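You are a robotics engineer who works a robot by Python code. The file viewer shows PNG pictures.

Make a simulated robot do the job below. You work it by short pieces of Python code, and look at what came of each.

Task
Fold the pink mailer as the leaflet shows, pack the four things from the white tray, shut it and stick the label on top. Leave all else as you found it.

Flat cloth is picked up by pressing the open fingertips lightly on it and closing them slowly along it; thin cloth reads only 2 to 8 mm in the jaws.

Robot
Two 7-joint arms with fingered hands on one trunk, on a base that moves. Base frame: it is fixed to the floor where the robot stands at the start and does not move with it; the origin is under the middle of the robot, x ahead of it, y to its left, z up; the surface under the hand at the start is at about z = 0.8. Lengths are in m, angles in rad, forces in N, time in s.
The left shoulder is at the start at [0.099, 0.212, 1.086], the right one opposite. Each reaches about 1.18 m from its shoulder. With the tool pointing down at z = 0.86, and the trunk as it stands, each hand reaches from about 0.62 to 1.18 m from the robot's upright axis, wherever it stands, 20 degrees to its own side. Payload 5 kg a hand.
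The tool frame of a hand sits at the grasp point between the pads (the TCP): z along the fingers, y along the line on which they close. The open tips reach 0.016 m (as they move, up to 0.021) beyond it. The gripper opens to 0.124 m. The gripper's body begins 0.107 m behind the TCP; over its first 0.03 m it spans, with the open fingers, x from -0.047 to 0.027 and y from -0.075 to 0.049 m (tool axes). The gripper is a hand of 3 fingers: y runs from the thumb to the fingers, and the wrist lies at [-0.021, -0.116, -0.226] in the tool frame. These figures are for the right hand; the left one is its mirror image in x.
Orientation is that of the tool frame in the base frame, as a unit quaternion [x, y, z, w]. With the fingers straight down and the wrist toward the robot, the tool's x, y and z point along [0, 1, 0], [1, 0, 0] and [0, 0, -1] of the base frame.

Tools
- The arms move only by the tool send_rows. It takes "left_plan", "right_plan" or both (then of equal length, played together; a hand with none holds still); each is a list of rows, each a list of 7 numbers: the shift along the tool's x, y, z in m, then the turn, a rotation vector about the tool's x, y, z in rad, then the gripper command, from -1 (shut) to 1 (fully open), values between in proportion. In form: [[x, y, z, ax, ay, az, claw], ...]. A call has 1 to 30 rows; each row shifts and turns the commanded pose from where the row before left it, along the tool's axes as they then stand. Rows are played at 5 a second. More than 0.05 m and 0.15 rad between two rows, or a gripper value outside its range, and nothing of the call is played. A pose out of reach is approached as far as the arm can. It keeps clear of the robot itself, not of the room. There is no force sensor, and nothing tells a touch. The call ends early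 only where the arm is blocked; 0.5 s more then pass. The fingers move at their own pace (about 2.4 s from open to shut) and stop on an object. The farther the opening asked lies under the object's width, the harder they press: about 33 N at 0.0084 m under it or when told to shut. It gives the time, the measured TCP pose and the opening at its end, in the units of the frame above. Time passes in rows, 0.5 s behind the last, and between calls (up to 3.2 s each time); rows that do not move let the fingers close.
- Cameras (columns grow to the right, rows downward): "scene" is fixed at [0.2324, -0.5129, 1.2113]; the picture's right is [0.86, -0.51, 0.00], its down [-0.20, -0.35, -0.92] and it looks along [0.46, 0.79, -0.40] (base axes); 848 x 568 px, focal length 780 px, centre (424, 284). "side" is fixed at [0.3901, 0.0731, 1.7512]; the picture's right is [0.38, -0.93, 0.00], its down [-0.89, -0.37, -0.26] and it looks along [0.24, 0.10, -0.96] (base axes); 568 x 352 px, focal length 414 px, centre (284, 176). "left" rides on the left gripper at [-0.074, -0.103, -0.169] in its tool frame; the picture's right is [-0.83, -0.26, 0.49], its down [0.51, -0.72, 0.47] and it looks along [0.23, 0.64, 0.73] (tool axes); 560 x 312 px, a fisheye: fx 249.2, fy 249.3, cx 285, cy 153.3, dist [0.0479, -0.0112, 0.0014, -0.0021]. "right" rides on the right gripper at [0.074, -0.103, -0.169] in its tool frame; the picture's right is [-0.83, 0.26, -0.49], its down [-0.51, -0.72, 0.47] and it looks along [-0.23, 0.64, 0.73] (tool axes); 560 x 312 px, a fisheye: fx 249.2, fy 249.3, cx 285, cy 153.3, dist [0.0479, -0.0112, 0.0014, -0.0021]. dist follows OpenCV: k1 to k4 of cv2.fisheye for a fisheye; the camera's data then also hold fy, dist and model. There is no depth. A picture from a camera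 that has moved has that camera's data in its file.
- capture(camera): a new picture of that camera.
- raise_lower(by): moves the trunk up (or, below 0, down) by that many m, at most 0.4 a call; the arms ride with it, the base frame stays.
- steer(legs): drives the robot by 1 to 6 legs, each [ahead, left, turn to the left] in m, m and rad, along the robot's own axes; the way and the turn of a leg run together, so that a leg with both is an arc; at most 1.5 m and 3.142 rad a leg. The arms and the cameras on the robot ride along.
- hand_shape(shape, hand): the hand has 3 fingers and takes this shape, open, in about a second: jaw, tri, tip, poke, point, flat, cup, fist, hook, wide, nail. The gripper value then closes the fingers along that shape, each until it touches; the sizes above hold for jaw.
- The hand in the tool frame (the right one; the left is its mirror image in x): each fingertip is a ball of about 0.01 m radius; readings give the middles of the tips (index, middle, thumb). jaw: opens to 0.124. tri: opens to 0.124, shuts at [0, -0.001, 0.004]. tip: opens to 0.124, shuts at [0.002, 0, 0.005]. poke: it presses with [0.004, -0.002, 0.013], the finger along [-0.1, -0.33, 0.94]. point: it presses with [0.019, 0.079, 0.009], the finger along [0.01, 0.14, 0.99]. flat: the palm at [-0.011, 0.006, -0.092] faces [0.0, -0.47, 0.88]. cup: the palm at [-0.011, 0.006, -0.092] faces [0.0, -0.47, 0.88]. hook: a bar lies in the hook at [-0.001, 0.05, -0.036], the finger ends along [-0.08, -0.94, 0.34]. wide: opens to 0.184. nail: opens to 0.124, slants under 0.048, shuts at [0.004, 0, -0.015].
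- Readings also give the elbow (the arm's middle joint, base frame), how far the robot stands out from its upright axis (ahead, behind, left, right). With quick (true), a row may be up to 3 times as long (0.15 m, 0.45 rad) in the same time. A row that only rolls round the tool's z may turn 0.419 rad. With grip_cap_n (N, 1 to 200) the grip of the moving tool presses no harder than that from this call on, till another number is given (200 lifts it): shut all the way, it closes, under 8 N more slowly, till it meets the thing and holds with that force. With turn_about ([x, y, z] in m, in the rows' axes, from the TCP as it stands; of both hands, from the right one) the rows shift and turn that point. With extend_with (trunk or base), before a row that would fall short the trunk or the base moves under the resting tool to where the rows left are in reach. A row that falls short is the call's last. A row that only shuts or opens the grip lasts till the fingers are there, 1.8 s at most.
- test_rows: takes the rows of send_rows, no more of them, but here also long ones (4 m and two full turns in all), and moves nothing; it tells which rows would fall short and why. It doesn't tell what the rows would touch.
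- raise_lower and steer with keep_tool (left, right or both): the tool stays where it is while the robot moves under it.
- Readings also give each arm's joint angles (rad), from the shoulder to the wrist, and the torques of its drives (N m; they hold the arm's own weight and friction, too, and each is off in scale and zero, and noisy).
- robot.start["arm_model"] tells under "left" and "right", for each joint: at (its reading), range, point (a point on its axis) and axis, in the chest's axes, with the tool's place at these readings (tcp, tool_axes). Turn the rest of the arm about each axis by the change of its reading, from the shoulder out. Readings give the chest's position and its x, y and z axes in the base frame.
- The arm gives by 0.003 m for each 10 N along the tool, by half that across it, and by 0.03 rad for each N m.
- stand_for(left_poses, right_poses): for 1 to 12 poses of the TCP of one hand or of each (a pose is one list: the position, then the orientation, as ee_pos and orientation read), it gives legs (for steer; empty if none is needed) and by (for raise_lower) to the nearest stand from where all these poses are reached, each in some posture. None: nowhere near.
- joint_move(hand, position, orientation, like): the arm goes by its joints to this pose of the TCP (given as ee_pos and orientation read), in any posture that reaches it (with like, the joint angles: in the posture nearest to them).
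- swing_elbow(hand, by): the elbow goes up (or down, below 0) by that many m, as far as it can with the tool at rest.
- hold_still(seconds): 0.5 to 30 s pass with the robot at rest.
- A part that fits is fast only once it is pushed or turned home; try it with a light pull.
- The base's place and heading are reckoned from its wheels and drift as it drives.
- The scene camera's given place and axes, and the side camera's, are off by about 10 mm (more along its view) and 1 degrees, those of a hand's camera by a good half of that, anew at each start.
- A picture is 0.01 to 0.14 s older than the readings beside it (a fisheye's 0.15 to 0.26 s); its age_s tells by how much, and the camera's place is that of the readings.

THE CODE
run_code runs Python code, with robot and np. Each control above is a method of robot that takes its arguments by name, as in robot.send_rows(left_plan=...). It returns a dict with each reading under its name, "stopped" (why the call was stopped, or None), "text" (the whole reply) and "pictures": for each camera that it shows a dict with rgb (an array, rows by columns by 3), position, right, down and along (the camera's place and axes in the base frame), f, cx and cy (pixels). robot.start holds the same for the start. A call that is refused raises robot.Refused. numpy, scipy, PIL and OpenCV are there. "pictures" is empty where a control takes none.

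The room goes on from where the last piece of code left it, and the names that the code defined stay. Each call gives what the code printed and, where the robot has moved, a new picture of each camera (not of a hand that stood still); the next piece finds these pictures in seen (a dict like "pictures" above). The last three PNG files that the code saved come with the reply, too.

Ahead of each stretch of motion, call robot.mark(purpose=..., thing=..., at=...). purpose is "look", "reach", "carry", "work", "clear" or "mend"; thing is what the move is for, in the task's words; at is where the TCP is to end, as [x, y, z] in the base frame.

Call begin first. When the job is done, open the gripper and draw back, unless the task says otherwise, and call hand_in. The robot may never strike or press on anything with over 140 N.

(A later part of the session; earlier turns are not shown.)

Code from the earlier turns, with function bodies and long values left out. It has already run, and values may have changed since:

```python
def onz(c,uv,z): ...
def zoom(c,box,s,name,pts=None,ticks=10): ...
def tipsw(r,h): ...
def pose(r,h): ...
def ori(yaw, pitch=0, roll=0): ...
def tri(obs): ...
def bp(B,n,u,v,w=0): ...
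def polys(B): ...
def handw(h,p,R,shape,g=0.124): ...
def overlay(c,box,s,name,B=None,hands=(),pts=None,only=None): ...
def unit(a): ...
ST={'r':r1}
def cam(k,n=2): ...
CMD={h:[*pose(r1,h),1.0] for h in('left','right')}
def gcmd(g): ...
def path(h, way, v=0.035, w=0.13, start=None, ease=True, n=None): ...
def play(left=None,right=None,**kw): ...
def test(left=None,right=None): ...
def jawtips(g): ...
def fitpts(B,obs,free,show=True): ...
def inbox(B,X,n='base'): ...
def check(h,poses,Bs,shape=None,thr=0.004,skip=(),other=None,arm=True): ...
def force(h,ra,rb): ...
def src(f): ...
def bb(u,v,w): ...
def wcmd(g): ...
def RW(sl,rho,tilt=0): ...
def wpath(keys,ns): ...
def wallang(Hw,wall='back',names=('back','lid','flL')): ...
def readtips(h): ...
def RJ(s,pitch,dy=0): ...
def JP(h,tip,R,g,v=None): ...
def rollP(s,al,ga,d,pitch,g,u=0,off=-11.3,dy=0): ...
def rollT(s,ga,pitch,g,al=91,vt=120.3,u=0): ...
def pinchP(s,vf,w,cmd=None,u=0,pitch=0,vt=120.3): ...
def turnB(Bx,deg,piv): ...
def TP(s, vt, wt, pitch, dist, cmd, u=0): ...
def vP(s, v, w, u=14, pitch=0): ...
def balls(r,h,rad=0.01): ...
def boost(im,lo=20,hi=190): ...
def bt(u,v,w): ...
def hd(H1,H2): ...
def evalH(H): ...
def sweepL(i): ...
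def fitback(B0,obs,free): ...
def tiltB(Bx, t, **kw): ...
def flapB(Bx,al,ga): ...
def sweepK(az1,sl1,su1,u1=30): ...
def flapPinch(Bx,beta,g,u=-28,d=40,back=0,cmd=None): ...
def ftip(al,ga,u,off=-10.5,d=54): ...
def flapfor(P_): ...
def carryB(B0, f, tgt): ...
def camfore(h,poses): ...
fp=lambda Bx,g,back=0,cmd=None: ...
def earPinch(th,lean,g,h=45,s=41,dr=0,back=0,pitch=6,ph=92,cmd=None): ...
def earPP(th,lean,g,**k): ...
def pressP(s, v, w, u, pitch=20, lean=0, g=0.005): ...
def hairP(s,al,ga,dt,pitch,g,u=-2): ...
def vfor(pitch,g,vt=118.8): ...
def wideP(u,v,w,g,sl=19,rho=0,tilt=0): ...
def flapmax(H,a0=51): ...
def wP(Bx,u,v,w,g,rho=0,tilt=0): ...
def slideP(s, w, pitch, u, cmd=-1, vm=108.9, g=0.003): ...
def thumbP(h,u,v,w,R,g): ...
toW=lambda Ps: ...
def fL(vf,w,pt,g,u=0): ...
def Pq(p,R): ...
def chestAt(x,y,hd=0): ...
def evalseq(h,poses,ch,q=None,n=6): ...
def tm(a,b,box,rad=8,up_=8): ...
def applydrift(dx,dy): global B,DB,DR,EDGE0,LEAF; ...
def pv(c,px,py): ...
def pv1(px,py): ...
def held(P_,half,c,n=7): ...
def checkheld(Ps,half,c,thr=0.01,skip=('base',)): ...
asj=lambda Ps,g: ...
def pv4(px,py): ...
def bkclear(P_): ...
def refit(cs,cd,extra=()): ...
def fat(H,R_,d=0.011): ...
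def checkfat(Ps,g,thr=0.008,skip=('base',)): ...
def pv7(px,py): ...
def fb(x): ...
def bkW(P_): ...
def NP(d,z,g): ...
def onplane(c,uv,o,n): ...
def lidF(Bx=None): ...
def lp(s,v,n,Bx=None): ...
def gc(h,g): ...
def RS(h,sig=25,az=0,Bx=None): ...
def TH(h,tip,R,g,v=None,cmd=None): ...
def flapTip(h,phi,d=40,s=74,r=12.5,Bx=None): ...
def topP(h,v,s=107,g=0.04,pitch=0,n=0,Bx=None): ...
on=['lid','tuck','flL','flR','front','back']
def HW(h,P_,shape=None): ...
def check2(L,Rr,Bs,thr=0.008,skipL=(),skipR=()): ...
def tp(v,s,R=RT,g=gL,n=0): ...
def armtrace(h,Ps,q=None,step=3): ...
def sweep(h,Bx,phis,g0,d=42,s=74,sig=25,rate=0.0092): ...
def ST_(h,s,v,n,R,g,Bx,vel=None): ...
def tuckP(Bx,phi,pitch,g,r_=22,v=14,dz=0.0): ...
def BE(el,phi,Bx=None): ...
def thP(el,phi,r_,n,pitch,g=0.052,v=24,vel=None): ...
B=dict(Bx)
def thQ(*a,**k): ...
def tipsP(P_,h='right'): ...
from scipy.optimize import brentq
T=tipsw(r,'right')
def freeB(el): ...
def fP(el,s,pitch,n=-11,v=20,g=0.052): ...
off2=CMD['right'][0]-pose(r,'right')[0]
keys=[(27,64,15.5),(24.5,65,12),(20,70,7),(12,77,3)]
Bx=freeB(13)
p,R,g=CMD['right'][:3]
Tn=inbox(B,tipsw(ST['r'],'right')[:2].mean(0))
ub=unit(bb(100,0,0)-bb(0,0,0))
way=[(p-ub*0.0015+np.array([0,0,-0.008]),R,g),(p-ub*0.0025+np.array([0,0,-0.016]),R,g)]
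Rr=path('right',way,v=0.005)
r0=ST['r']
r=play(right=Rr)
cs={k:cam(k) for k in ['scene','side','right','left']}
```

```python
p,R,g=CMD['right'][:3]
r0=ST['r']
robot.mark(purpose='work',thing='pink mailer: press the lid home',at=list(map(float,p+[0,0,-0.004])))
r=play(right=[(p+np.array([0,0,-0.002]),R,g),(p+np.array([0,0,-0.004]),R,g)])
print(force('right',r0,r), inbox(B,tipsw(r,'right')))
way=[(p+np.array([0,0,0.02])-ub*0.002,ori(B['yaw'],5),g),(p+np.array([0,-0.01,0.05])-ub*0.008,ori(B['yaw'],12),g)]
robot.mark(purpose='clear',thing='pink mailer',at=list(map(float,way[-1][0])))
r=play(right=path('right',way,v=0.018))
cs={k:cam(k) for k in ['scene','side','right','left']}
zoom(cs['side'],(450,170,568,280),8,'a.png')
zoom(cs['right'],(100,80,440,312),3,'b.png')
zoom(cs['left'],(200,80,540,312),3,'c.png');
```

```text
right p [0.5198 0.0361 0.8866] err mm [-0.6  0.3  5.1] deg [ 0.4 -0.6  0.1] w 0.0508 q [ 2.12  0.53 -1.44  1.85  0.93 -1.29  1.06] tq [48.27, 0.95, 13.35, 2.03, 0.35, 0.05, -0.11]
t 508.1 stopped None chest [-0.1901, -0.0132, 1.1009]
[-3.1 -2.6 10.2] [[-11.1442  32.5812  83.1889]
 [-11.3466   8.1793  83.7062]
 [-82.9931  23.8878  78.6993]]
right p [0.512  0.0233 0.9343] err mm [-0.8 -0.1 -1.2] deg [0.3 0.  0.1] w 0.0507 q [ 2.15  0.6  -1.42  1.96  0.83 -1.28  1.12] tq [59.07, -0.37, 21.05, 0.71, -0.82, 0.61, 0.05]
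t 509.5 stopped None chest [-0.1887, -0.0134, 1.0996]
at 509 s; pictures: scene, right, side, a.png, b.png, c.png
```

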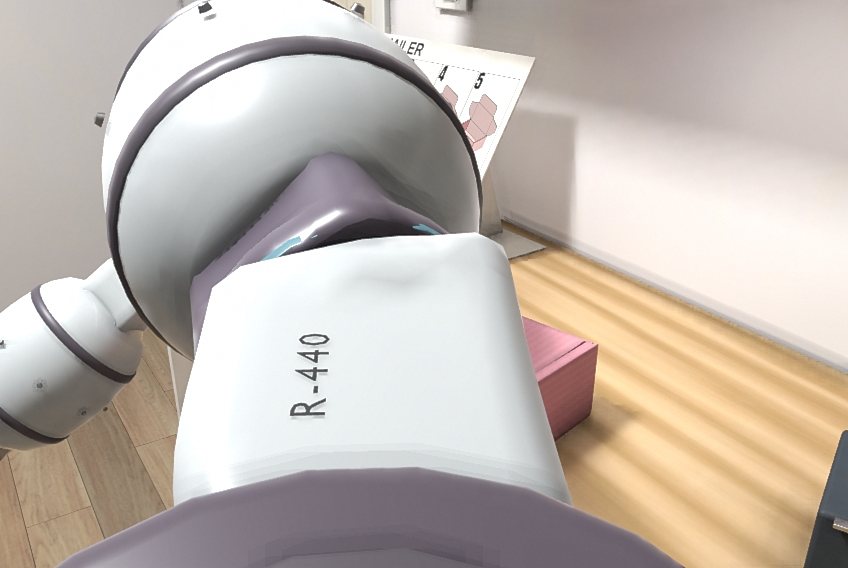

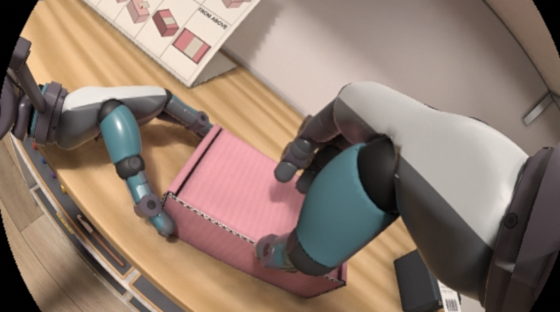

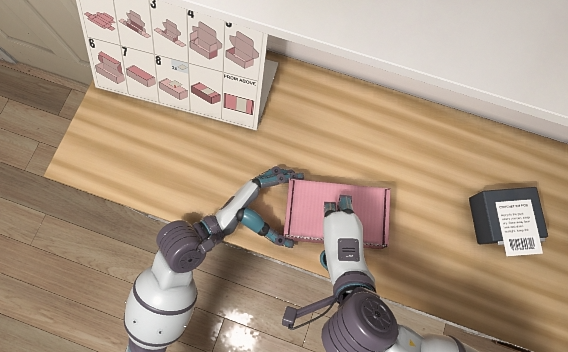

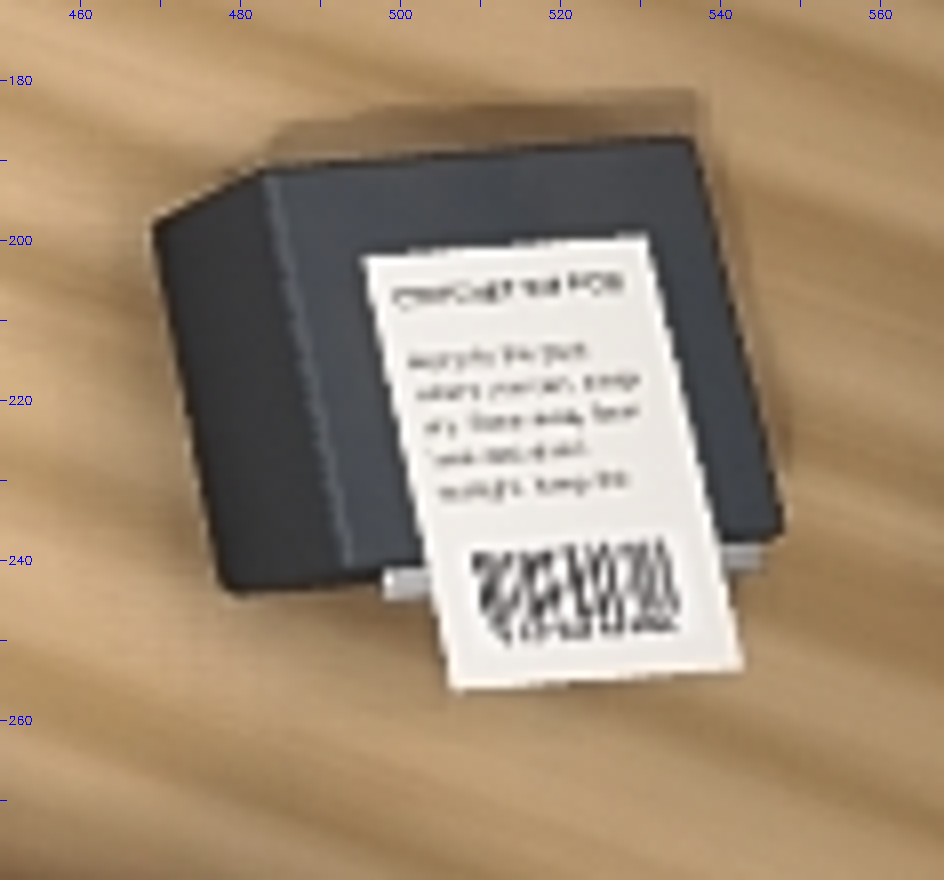

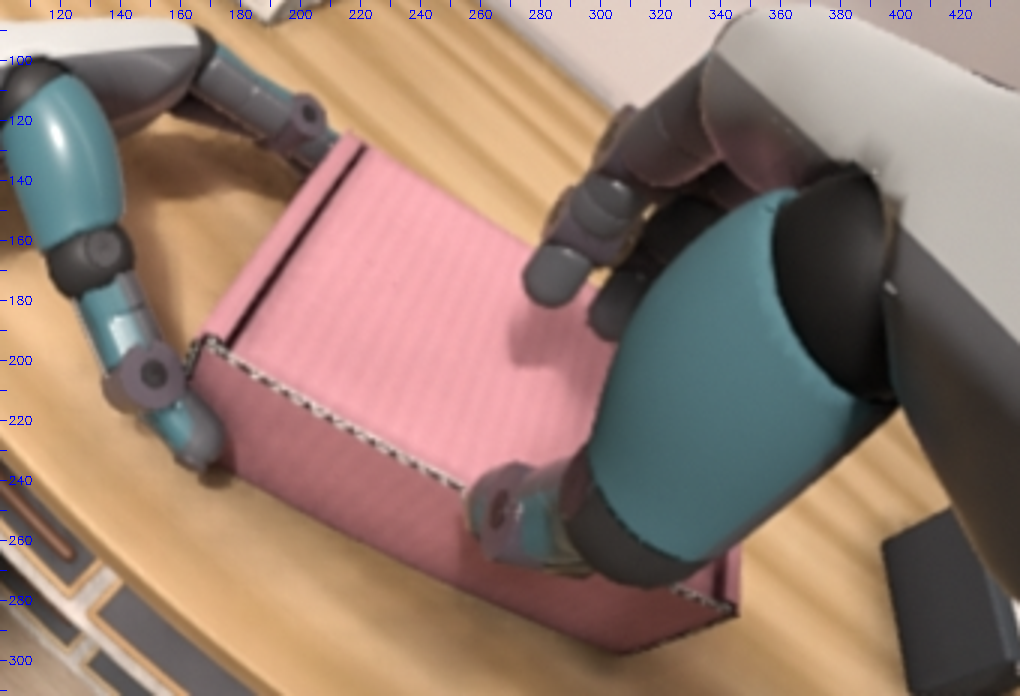

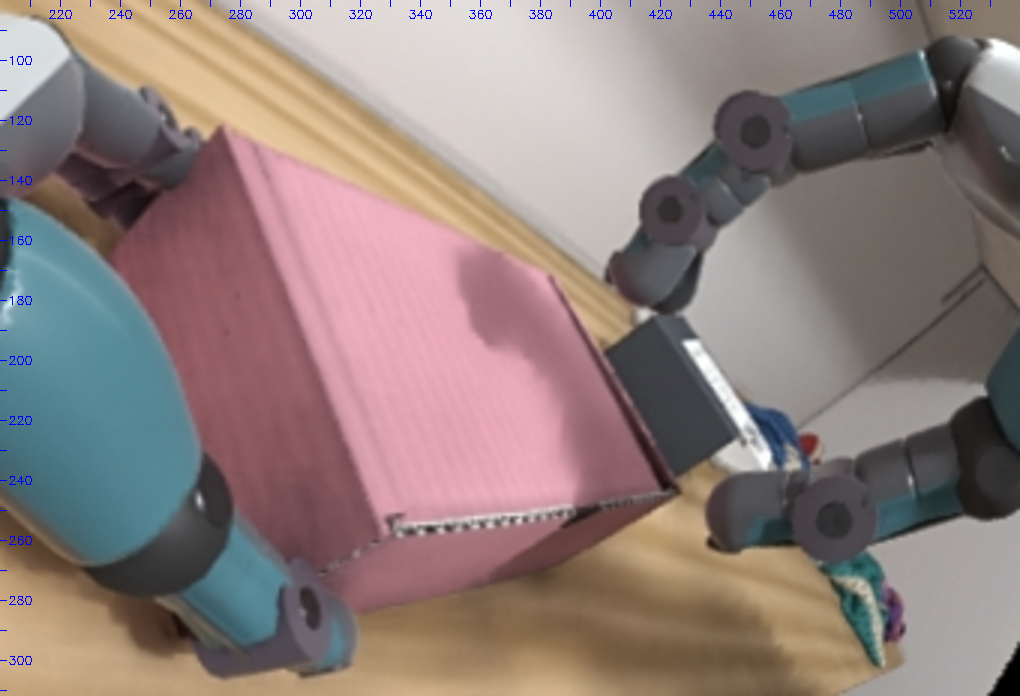

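```python
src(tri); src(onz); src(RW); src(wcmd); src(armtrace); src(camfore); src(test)
sd=cs['side']
px={'fl':(495.3,202),'fr':(531,199.3),'nl':(506.3,256.3),'nr':(543,253.5),'barL':(498.5,245),'barR':(545.5,241),'topFL':(493.5,240.5),'topFR':(548,237),'topBL':(483.5,191),'topBR':(536.5,187)}
for k,v in px.items(): print(k,np.round(onz(sd,v,0.875),4))
for v in [(470,260),(492,300),(497,282),(440,235),(455,235)]: print(v,np.round(onz(cs['left'],v,0.803),3))
zoom(cs['left'],(390,165,520,312),7,'a.png')
zoom(cs['right'],(380,230,500,312),8,'b.png')
zoom(cs['scene'],(748,400,848,568),5,'c.png');
```

```text
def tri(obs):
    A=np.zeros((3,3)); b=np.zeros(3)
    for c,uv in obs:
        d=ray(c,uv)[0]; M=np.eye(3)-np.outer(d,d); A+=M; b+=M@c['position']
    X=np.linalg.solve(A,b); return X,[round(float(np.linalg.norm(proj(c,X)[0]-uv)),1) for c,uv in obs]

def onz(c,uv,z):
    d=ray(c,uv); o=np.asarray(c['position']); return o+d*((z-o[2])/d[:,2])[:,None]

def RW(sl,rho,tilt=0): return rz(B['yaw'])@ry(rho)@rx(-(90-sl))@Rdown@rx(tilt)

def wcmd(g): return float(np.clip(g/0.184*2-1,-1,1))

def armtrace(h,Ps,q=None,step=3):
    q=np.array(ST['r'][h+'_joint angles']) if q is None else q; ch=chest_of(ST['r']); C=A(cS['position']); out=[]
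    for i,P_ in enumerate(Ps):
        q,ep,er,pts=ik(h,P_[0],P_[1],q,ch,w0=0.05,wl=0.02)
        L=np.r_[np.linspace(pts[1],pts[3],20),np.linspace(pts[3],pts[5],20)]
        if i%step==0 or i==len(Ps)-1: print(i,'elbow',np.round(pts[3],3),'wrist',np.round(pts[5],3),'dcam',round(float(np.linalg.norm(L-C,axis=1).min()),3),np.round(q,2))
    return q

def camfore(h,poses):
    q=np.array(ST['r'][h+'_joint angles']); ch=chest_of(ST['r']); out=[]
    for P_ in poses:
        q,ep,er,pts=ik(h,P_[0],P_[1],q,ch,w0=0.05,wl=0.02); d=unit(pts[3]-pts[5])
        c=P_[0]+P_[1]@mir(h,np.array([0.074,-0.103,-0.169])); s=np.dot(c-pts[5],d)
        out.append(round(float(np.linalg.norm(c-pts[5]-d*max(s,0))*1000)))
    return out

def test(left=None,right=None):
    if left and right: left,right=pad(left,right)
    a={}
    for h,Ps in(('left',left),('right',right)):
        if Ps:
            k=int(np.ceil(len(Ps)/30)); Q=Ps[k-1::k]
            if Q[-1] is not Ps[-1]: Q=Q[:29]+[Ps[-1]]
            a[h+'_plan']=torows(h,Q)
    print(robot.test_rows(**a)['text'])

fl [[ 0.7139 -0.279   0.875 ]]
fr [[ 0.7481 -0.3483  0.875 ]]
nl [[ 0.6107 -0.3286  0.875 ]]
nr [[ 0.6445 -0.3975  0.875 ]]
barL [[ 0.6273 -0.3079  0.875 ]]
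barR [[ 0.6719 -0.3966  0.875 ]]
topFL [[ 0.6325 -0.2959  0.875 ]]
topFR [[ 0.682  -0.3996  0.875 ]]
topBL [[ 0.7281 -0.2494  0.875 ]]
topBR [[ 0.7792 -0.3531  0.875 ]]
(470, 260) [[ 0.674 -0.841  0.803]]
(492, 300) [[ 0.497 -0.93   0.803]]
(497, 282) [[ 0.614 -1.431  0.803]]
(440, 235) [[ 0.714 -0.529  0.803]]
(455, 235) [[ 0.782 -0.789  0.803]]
at 509 s; pictures: a.png, b.png, c.png
```

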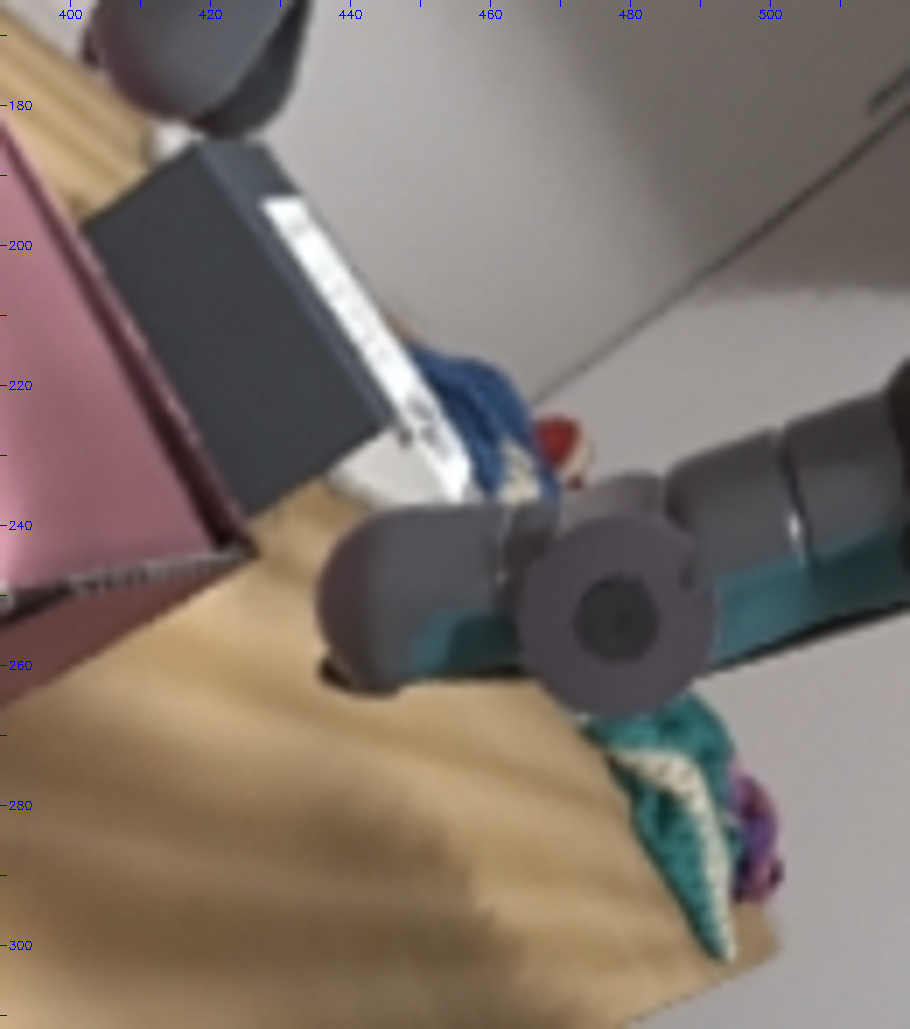

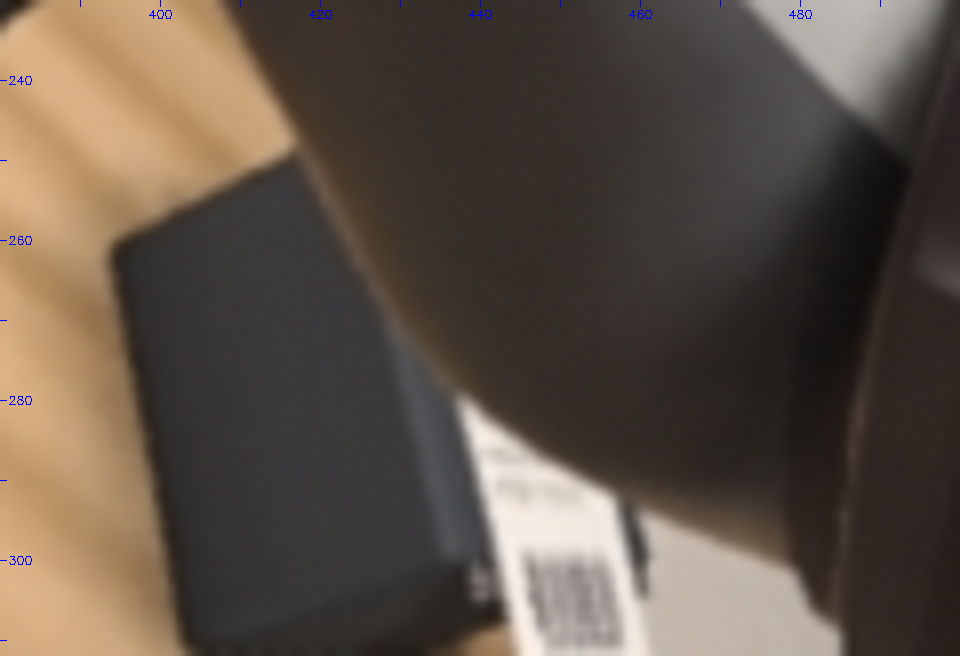

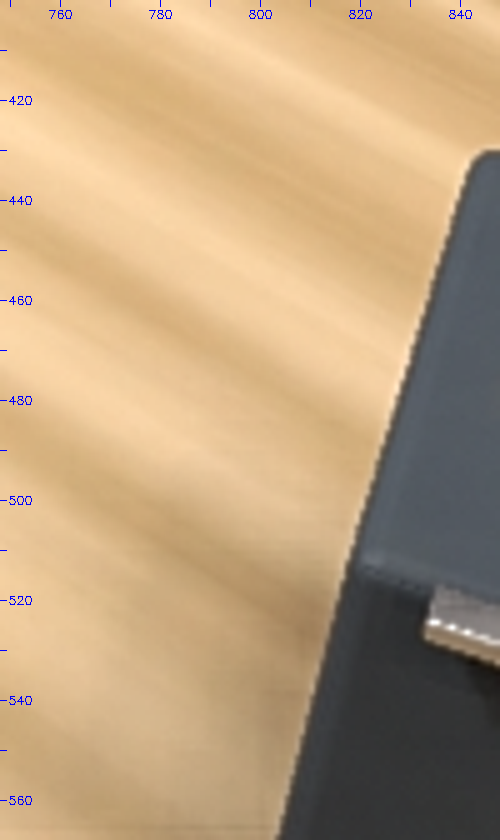

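```python
print(tri([(cs['scene'],(833,524.5)),(sd,(498.5,245))]))
print(tri([(cs['scene'],(820,512.5)),(sd,(493.5,240.5))]))
print(tri([(cs['left'],(427.5,193.5)),(sd,(495.3,202))]), tri([(cs['left'],(433,193)),(sd,(531,199.3))]))
print(tri([(cs['left'],(444.5,225.5)),(sd,(493.5,240.5)),(cs['right'],(436.5,300)),(cs['scene'],(820,512.5))]))
LZ=0.875
LC={k:onz(sd,px[k],LZ)[0] for k in('fl','fr','nl','nr')}
la=unit((LC['fl']+LC['fr'])-(LC['nl']+LC['nr'])); lyaw=np.degrees(np.arctan2(la[1],la[0])); ln=(LC['nl']+LC['nr'])/2; lb=np.cross([0,0,1],la)
print(lyaw,ln,np.linalg.norm((LC['fl']+LC['fr'])/2-ln), (onz(sd,px['barL'],LZ)[0]-ln)@la,(onz(sd,px['barR'],LZ)[0]-ln)@la)
print(jawtips(0.0),jawtips(0.03))
PT=68
Rg=ori(lyaw,PT)
pg=ln+la*0.015
pre=pg-la*0.065+np.array([0,0,0.005])
way=[(np.array([0.50,-0.08,0.97]),ori(19,25),gcmd(0.045)),(np.array([0.52,-0.28,0.945]),ori(23,52),gcmd(0.034)),(pre,Rg,gcmd(0.032))]
Rr=path('right',way,v=0.04)
print(len(Rr)); q=armtrace('right',Rr,step=2); print(camfore('right',Rr))
q=armtrace('right',[(pg,Rg,-1)],q=q)
test(right=Rr+[(pg,Rg,gcmd(0.032))])
Hw=handw('right',pg,Rg,'jaw',0.032)
for k,v in Hw.items():
    i=np.argmin(v[:,2]-v[:,3]); print(k,np.round(v[i],3),round(float(v[i,2]-v[i,3]),3))
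```

```text
(array([ 0.6276, -0.3083,  0.8742]), [0.2, 0.1])
(array([ 0.6329, -0.2966,  0.8726]), [0.5, 0.1])
(array([ 0.7134, -0.2798,  0.8741]), [0.4, 0.5]) (array([ 0.7468, -0.3489,  0.875 ]), [0.6, 0.7])
(array([ 0.6324, -0.2976,  0.872 ]), [1.2, 0.5, 1.6, 2.3])
25.52814711856659 [ 0.6276 -0.363   0.875 ] 0.11461274866984117 0.023497221363496818 0.0254837084867749
[[ 0.008   0.0095  0.005 ]
 [-0.016   0.0105  0.0048]
 [ 0.     -0.0105  0.0045]] [[ 0.008   0.0245  0.005 ]
 [-0.016   0.0254  0.0048]
 [ 0.     -0.0255  0.0045]]
13
0 elbow [ 0.227 -0.488  1.072] wrist [ 0.357 -0.068  1.131] dcam 0.13 [ 2.15  0.65 -1.41  2.01  0.8  -1.26  1.12]
2 elbow [ 0.168 -0.56   1.064] wrist [ 0.323 -0.15   1.127] dcam 0.13 [ 2.11  0.84 -1.38  2.14  0.69 -1.14  1.11]
4 elbow [ 0.092 -0.622  1.044] wrist [ 0.307 -0.237  1.088] dcam 0.152 [ 2.01  1.04 -1.35  2.2   0.5  -0.9   1.13]
6 elbow [ 0.015 -0.662  1.028] wrist [ 0.3   -0.323  1.038] dcam 0.177 [ 1.85  1.21 -1.29  2.19  0.23 -0.61  1.26]
8 elbow [-0.045 -0.679  1.001] wrist [ 0.303 -0.404  0.984] dcam 0.214 [ 1.5   1.3  -1.02  2.1  -0.27 -0.35  1.63]
10 elbow [-0.071 -0.636  0.862] wrist [ 0.336 -0.468  0.911] dcam 0.301 [ 0.93  1.06 -0.36  1.91 -0.63 -0.04  1.73]
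12 elbow [-0.067 -0.569  0.771] wrist [ 0.364 -0.513  0.857] dcam 0.364 [ 0.86  0.81 -0.11  1.73 -0.64  0.24  1.56]
[112, 112, 112, 112, 112, 112, 112, 112, 112, 112, 112, 112, 112]
0 elbow [-0.009 -0.543  0.768] wrist [ 0.423 -0.485  0.852] dcam 0.379 [ 1.02  0.74 -0.23  1.6  -0.68  0.24  1.55]
right hand would fall short: row 14 (row 14: joint 7 at its end (1 is at the shoulder); short by 0.055 m and 0.017 rad; another posture of the arm reaches the last pose; with extend_with the robot looks for a place from which the rows are in reach)
right fingertips at the last pose, as now bent (base frame): [[0.653, -0.341, 0.905], [0.664, -0.363, 0.905], [0.632, -0.361, 0.838]]
index [ 0.65  -0.343  0.897  0.01 ] 0.886
middle [ 0.661 -0.365  0.898  0.01 ] 0.887
thumb [ 0.636 -0.359  0.849  0.01 ] 0.838
palm [ 0.508 -0.442  0.874  0.024] 0.85
wrist [ 0.395 -0.498  0.844  0.052] 0.792
cam [ 0.419 -0.376  0.839  0.024] 0.815
at 509 s; pictures: scene, side
```

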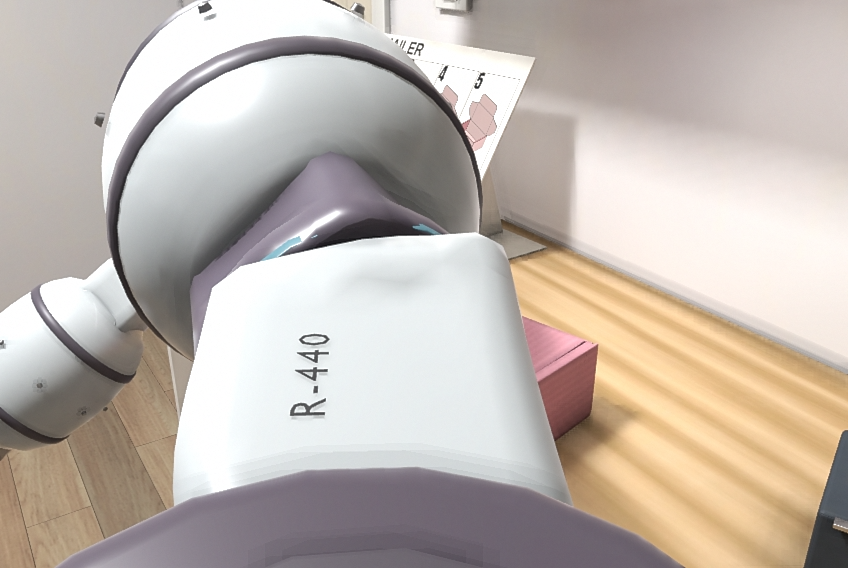

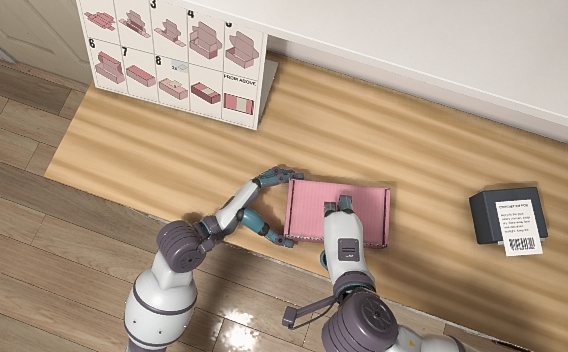

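```python
am=robot.start['arm_model']['right']
print([ (j['range']) for j in (am['joints'] if isinstance(am,dict) and 'joints' in am else am if isinstance(am,list) else [])] or am)
for PT,yw in [(60,25.5),(55,25.5),(60,15),(60,8)]:
    Rg=ori(yw,PT); pre=pg-la*0.065+np.array([0,0,0.005])
    way=[(np.array([0.50,-0.08,0.97]),ori(17,23),gcmd(0.045)),(np.array([0.52,-0.28,0.945]),ori((yw+19)/2,PT-14),gcmd(0.034)),(pre,Rg,gcmd(0.032)),(pre+la*0.033,Rg,gcmd(0.032)),(pg,Rg,gcmd(0.032))]
    Rr=path('right',way,v=0.035)
    print(PT,yw); armtrace('right',Rr,step=50); test(right=Rr)
```

```text
{'at': [1.67569, 0.92834, -0.68382, 2.26893, -2.14571, 1.80083, -2.16927], 'range': [[-1.15192, 2.96706], [-0.40143, 2.56563], [-2.56563, 2.56563], [0.03491, 2.51327], [-2.86234, 2.86234], [-2.00713, 2.00713], [-3.00197, 3.00197]], 'point': [[0.02, -0.128, 0.0], [0.02, -0.2117, 0.0], [0.1055, -0.3266, 0.009], [0.3202, -0.5812, 0.0596], [0.3379, -0.4808, 0.1638], [0.3199, -0.2392, 0.3412], [0.3726, -0.2392, 0.3253]], 'axis': [[0.0, -1.0, 0.0], [0.1047, 0.0, -0.9945], [0.5958, -0.8007, 0.0627], [-0.6834, -0.4644, 0.5633], [-0.0597, 0.8046, 0.5909], [-0.239, 0.5632, -0.791], [0.9573, 0.0, -0.2893]], 'slides': [False, False, False, False, False, False, False], 'tcp': [0.5465, -0.2178, 0.2276], 'tool_axes': [[-0.0001, 1.0, -0.0002], [0.8071, 0.0002, 0.5904], [0.5904, -0.0001, -0.8071]]}
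60 25.5
0 elbow [ 0.229 -0.485  1.073] wrist [ 0.358 -0.065  1.133] dcam 0.13 [ 2.15  0.64 -1.41  2.    0.8  -1.27  1.12]
15 elbow [-0.003 -0.607  0.854] wrist [ 0.422 -0.485  0.887] dcam 0.328 [ 1.16  0.96 -0.53  1.64 -0.44  0.09  1.51]
every row is in reach
right fingertips at the last pose, as now bent (base frame): [[0.657, -0.339, 0.902], [0.668, -0.361, 0.903], [0.627, -0.363, 0.84]]
55 25.5
0 elbow [ 0.229 -0.485  1.073] wrist [ 0.358 -0.065  1.133] dcam 0.13 [ 2.15  0.64 -1.41  2.    0.8  -1.27  1.12]
15 elbow [ 0.006 -0.633  0.91 ] wrist [ 0.424 -0.484  0.909] dcam 0.294 [ 1.33  1.06 -0.77  1.66 -0.15  0.03  1.34]
every row is in reach
right fingertips at the last pose, as now bent (base frame): [[0.659, -0.338, 0.9], [0.67, -0.361, 0.901], [0.624, -0.364, 0.842]]
60 15
0 elbow [ 0.229 -0.485  1.073] wrist [ 0.358 -0.065  1.133] dcam 0.13 [ 2.15  0.64 -1.41  2.    0.8  -1.27  1.12]
15 elbow [ 0.005 -0.636  0.917] wrist [ 0.402 -0.443  0.887] dcam 0.3 [ 1.35  1.08 -0.89  1.74 -0.91 -0.31  2.1 ]
every row is in reach
right fingertips at the last pose, as now bent (base frame): [[0.66, -0.342, 0.902], [0.667, -0.366, 0.903], [0.626, -0.361, 0.84]]
60 8
0 elbow [ 0.229 -0.485  1.073] wrist [ 0.358 -0.065  1.133] dcam 0.13 [ 2.15  0.64 -1.41  2.    0.8  -1.27  1.12]
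15 elbow [ 0.019 -0.641  0.947] wrist [ 0.393 -0.413  0.887] dcam 0.284 [ 1.51  1.11 -1.12  1.8  -0.76 -0.54  2.01]
every row is in reach
right fingertips at the last pose, as now bent (base frame): [[0.661, -0.345, 0.902], [0.665, -0.369, 0.903], [0.626, -0.359, 0.84]]
at 509 s; pictures: scene, side
```

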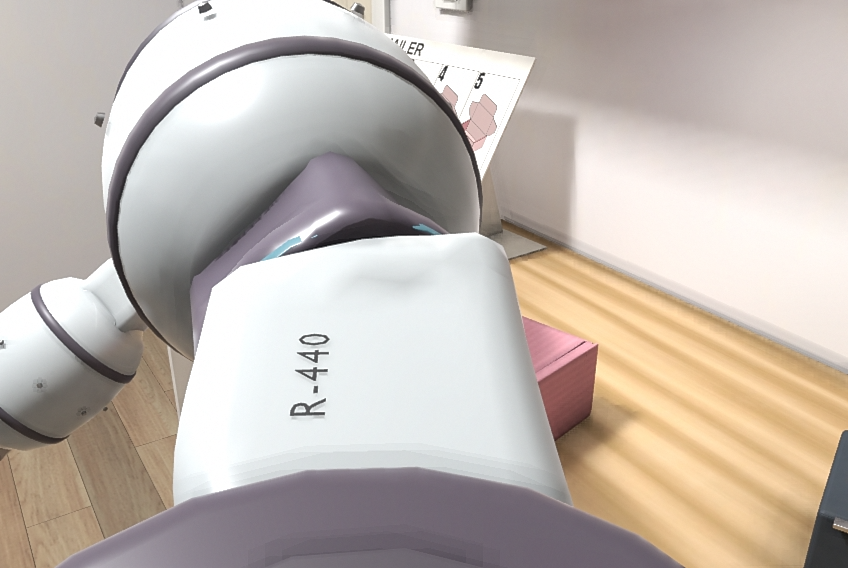

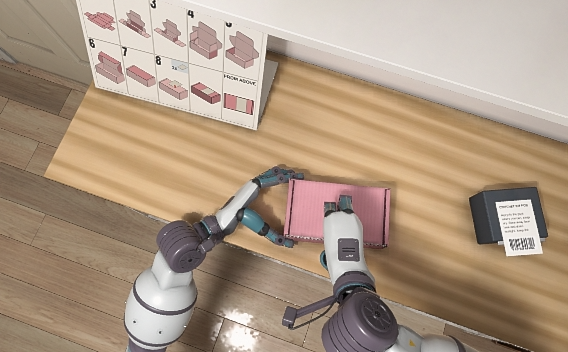

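```python
B0=dict(B)
# refit the shut box
Bc=BE(0,90)
def refit_shut(obs,free=('x','y','yaw')):
    return fitpts(Bc,obs,list(free))
print(np.round(inbox(Bc,polys(Bc)['lid']),1)); print(np.round(inbox(Bc,polys(Bc)['topL']),1)); print(np.round(inbox(Bc,polys(Bc)['front']),1))
cn=[(289.3,178.3),(390,188.3),(387.7,246),(284.2,234.5)]
W=np.array([onz(sd,c_,0.8008+0.0755)[0] for c_ in cn]); print(np.round(inbox(B,W),1))
ctr=W.mean(0); d=(W[0]-W[1])+(W[3]-W[2]); yw=np.degrees(np.arctan2(d[1],d[0]))-90; print(ctr,yw)
Rg=ori(25.5,60); pre=pg-la*0.065+np.array([0,0,0.005])
way=[(np.array([0.50,-0.08,0.97]),ori(18,23),gcmd(0.045)),(np.array([0.52,-0.28,0.945]),ori(22,46),gcmd(0.034)),(pre,Rg,gcmd(0.032))]
chain=way+[(pg,Rg,-1),(pg+la*0.016+[0,0,0.06],Rg,-1),(pg+[0,0,0.11],Rg,-1),(bb(-45,-17,175),ori(16,62),-1),(bb(-45,-17,120),ori(16,68),-1),(bb(-90,-17,120),ori(16,68),-1)]
Rr=path('right',chain,v=0.04); print(len(Rr)); test(right=Rr); armtrace('right',Rr,step=4)
pL,RL=CMD['left'][:2]
for yl,pl in [(-50,20),(-65,20),(-65,5)]:
    wl=[(pL+np.array([-0.018,0.062,0.025]),RL,wcmd(0.165)),(bb(20,130,170),ori(yl,pl+15),-1),(bb(42,40,130),ori(yl,pl),-1),(bb(42,-10,88),ori(yl,pl),-1)]
    L=path('left',wl,v=0.035); print(yl,pl); test(left=L); armtrace('left',L,step=50); print(min(camfore('left',L)))
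    check('left',L[-1:],Bc,shape='jaw',other=HW('right',(bb(-45,-17,120),ori(16,68),-1)),thr=0.05,skip=tuple(polys(Bc)))
```

```text
[[ 62.2 -96.7  73.4]
 [-56.6 -96.7  73.4]
 [-56.6  96.7  73.4]
 [ 62.2  96.7  73.4]]
[[-59.  108.5  73.5]
 [ 59.  108.5  73.5]
 [ 59.  102.   73.5]
 [-59.  102.   73.5]]
[[ -61.3 -105.     0. ]
 [ -61.3  105.     0. ]
 [ -60.5  105.    73.2]
 [ -60.5 -105.    73.2]]
[[  62.3  107.7   75.5]
 [  56.3 -110.5   75.5]
 [ -67.6 -106.8   75.5]
 [ -60.   109.5   75.5]]
[0.5693 0.027  0.8763] 15.777950231915867
29
every row is in reach
right fingertips at the last pose, as now bent (base frame): [[0.505, -0.003, 0.951], [0.512, -0.027, 0.952], [0.48, -0.019, 0.885]]
0 elbow [ 0.227 -0.488  1.072] wrist [ 0.357 -0.068  1.133] dcam 0.129 [ 2.15  0.65 -1.41  2.01  0.8  -1.26  1.12]
4 elbow [ 0.092 -0.623  1.05 ] wrist [ 0.311 -0.24   1.096] dcam 0.145 [ 2.03  1.04 -1.35  2.19  0.56 -0.92  1.1 ]
8 elbow [-0.04  -0.681  1.018] wrist [ 0.312 -0.412  0.997] dcam 0.198 [ 1.63  1.31 -1.14  2.08 -0.03 -0.34  1.45]
12 elbow [-0.023 -0.617  0.856] wrist [ 0.402 -0.494  0.889] dcam 0.325 [ 1.1   0.99 -0.48  1.69 -0.41  0.09  1.49]
16 elbow [ 0.013 -0.646  0.952] wrist [ 0.415 -0.463  0.996] dcam 0.225 [ 1.48  1.12 -0.83  1.76 -0.31 -0.07  1.6 ]
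20 elbow [ 0.057 -0.614  0.927] wrist [ 0.361 -0.297  0.989] dcam 0.249 [ 1.52  1.   -0.96  2.03 -0.29 -0.51  1.48]
24 elbow [ 0.134 -0.523  0.871] wrist [ 0.308 -0.13   0.981] dcam 0.316 [ 1.54  0.73 -1.06  2.15 -0.37 -0.92  1.33]
28 elbow [ 0.094 -0.51   0.81 ] wrist [ 0.254 -0.106  0.898] dcam 0.382 [ 1.36  0.7  -1.09  2.2  -0.73 -0.95  1.45]
-50 20
every row is in reach
left fingertips at the last pose, as now bent (base frame): [[0.651, -0.029, 0.911], [0.669, -0.013, 0.909], [0.567, 0.085, 0.862]]
0 elbow [-0.001  0.335  0.661] wrist [0.374 0.316 0.896] dcam 0.818 [ 0.93  0.29  0.04  1.91  0.97 -1.04  0.85]
18 elbow [0.188 0.371 0.821] wrist [0.511 0.187 1.061] dcam 0.764 [ 1.49  0.41 -0.47  1.63  1.05 -1.24 -0.24]
106
Traceback (most recent call last):
  File "code10", line 56, in handw
    return {k:np.c_[v[:,:3]@R.T+p,v[:,3]] for k,v in handmodel(h,shape,g).items()}
                                                     ~~~~~~~~~^^^^^^^^^^^
  File "code79", line 7, in handmodel
    if shape!='wide': return _hm2(h,shape,g)
                             ~~~~^^^^^^^^^^^
  File "code16", line 4, in handmodel
    H=_hm('right',shape,g)
  File "code10", line 42, in handmodel
    H[n]=chain([(kx,0.047,-0.09),(tp[0],0.047+(0.066-0.047)*f-0.008*(1-f),-0.039),(tp[0],tp[1]+0.002*f+0.009*(1-f),tp[2]-0.016),tp],[0.012,0.012,0.011,0.0105])
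         ~~~~~^^^^^^^^^^^^^^^^^^^^^^^^^^^^^^^^^^^^^^^^^^^^^^^^^^^^^^^^^^^^^^^^^^^^^^^^^^^^^^^^^^^^^^^^^^^^^^^^^^^^^^^^^^^^^^^^^^^^^^^^^^^^^^^^^^^^^^^^^^^^^^^^^
TypeError: 'list' object is not callable
at 509 s; pictures: scene, side
```

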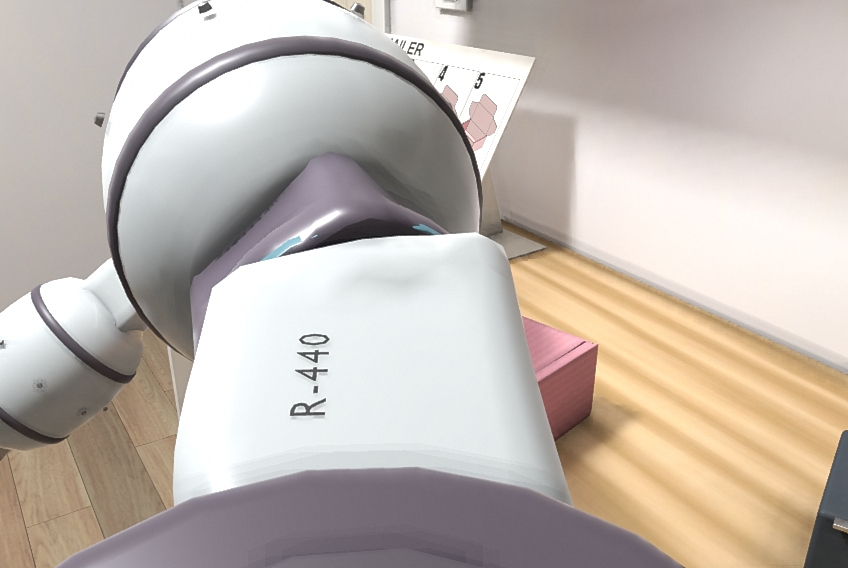

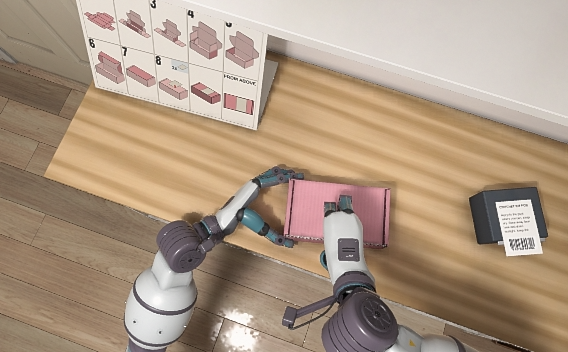

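```python
import linecache,re
txt=''.join(linecache.getlines('code10'))
m=re.search(r'^def chain.*?(?=^\S)',txt,re.S|re.M); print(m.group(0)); exec(m.group(0))
B=dict(B,x=0.5693+0.0,y=0.027,yaw=15.8,front=90,back=90,lid=90,tuck=90,flL=90,flR=90); Bc=dict(B)
for yl,pl_ in [(-50,20),(-65,20),(-65,5)]:
    wl=[(pL+np.array([-0.018,0.062,0.025]),RL,wcmd(0.165)),(bb(20,130,170),ori(yl,pl_+15),-1),(bb(42,40,130),ori(yl,pl_),-1),(bb(42,-10,88),ori(yl,pl_),-1)]
    L=path('left',wl,v=0.035); print(yl,pl_); test(left=L); armtrace('left',L,step=50); print(min(camfore('left',L)))
    check('left',L[-1:],Bc,shape='jaw',other=HW('right',(bb(-45,-17,120),ori(16,68),-1)),thr=0.05,skip=tuple(polys(Bc)))
```

```text
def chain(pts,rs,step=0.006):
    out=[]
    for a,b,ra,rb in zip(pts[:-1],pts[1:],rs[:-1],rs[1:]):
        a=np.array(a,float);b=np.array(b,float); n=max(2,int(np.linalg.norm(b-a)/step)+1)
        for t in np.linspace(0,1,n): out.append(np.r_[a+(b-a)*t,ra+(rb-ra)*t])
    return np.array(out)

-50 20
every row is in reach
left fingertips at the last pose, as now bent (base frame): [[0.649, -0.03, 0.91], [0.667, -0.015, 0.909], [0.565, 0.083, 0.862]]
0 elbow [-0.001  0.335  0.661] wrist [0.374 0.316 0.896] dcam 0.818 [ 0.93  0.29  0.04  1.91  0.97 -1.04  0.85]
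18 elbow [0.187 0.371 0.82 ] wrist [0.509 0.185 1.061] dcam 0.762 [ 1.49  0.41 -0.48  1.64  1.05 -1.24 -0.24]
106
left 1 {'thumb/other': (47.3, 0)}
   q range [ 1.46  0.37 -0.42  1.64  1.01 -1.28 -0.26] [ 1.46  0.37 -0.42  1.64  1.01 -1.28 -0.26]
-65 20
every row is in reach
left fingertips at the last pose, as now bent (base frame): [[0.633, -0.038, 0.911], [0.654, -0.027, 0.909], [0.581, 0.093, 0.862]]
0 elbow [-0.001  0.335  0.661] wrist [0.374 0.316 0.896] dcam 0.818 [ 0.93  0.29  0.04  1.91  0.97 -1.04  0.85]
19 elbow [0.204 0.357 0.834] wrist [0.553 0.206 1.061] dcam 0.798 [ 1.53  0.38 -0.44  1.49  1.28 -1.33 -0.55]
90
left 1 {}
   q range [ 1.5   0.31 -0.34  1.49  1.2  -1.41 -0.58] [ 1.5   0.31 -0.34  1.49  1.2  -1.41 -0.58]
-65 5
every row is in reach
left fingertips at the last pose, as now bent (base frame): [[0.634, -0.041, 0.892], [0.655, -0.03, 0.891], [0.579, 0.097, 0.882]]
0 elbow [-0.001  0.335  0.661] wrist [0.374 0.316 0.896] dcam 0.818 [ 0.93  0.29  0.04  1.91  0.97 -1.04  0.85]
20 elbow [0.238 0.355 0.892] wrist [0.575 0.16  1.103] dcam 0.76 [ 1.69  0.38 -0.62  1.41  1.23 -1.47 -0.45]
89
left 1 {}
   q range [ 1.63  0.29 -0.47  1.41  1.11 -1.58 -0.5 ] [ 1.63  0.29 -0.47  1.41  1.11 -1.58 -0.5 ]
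at 509 s; pictures: scene, side
```

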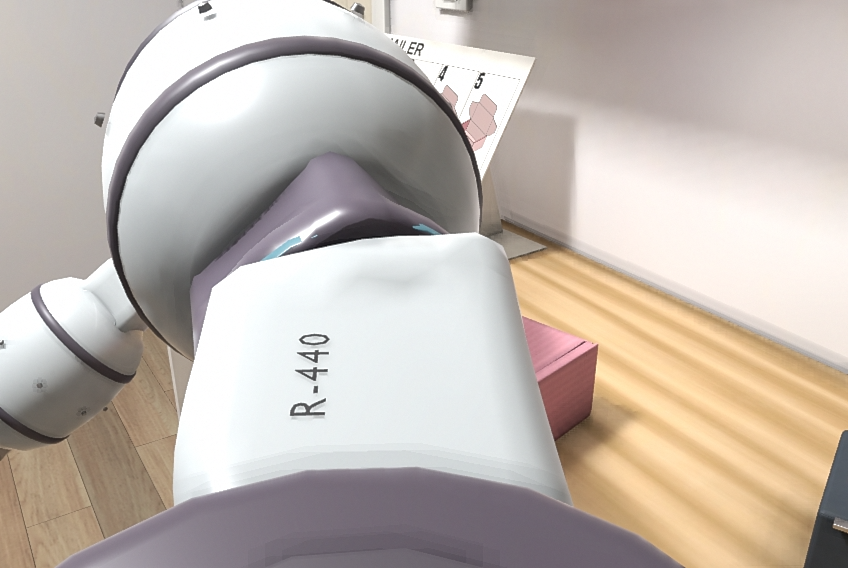

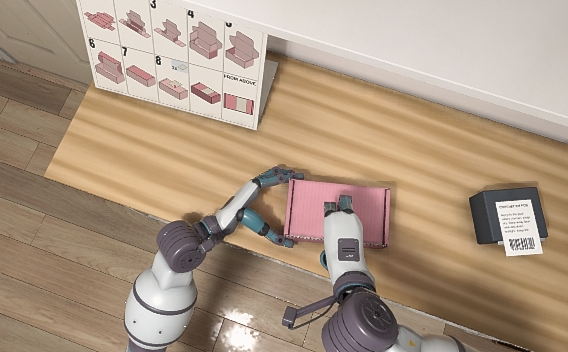

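```python
Rg=ori(25.5,60); pre=pg-la*0.06+np.array([0,0,0.003])
way=[(np.array([0.503,-0.08,0.96]),ori(18,23),gcmd(0.045)),(np.array([0.525,-0.28,0.935]),ori(22,46),gcmd(0.034)),(pre,Rg,gcmd(0.032))]
Rr=path('right',way,v=0.036)
vb=unit(bb(0,100,0)-bb(0,0,0)); ub=unit(bb(100,0,0)-bb(0,0,0))
gL=wcmd(0.168)
L=[(pL,RL,gL)]*9+path('left',[(pL+vb*0.065+np.array([0,0,0.025]),RL,gL)],v=0.018,start=(pL,RL,gL))
print(len(Rr),len(L))
check('right',Rr,Bc,thr=0.015)
robot.mark(purpose='reach',thing='label',at=list(map(float,pre)))
r=play(left=L,right=Rr)
print(r['right_elbow'] if 'right_elbow' in r else [k for k in r if 'elbow' in k])
cs={k:cam(k) for k in ['scene','side','right','left']}
zoom(cs['right'],(120,60,440,260),3,'a.png')
zoom(cs['side'],(260,150,568,352),3.2,'b.png')
zoom(cs['left'],(200,80,540,312),3,'c.png');
```

```text
14 14
right 14 {}
   q range [ 0.98  0.64 -1.41  1.76 -0.41 -1.26  1.11] [ 2.15  1.3  -0.37  2.18  0.8   0.1   1.59]
left p [0.5284 0.1782 0.8605] err mm [-0.5  0.4 -0.3] deg [-0.  -0.  -0.2] w 0.1686 q [ 0.92  0.35  0.1   1.93  1.05 -1.08  0.84] tq [24.89, 12.51, 8.43, 12.35, 0.59, 2.0, -0.27]
right p [ 0.5862 -0.3829  0.8777] err mm [-0.8 -0.5 -0.3] deg [0.  0.3 0. ] w 0.0338 q [ 0.95  0.99 -0.3   1.76 -0.81  0.13  1.87] tq [39.13, 28.64, 18.84, 10.73, 0.33, -0.18, 0.0]
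t 513.1 stopped None chest [-0.1902, -0.0141, 1.0983]
[-0.0589, -0.6212, 0.8388]
at 513 s; pictures: scene, right, left, side, a.png, b.png, c.png
```

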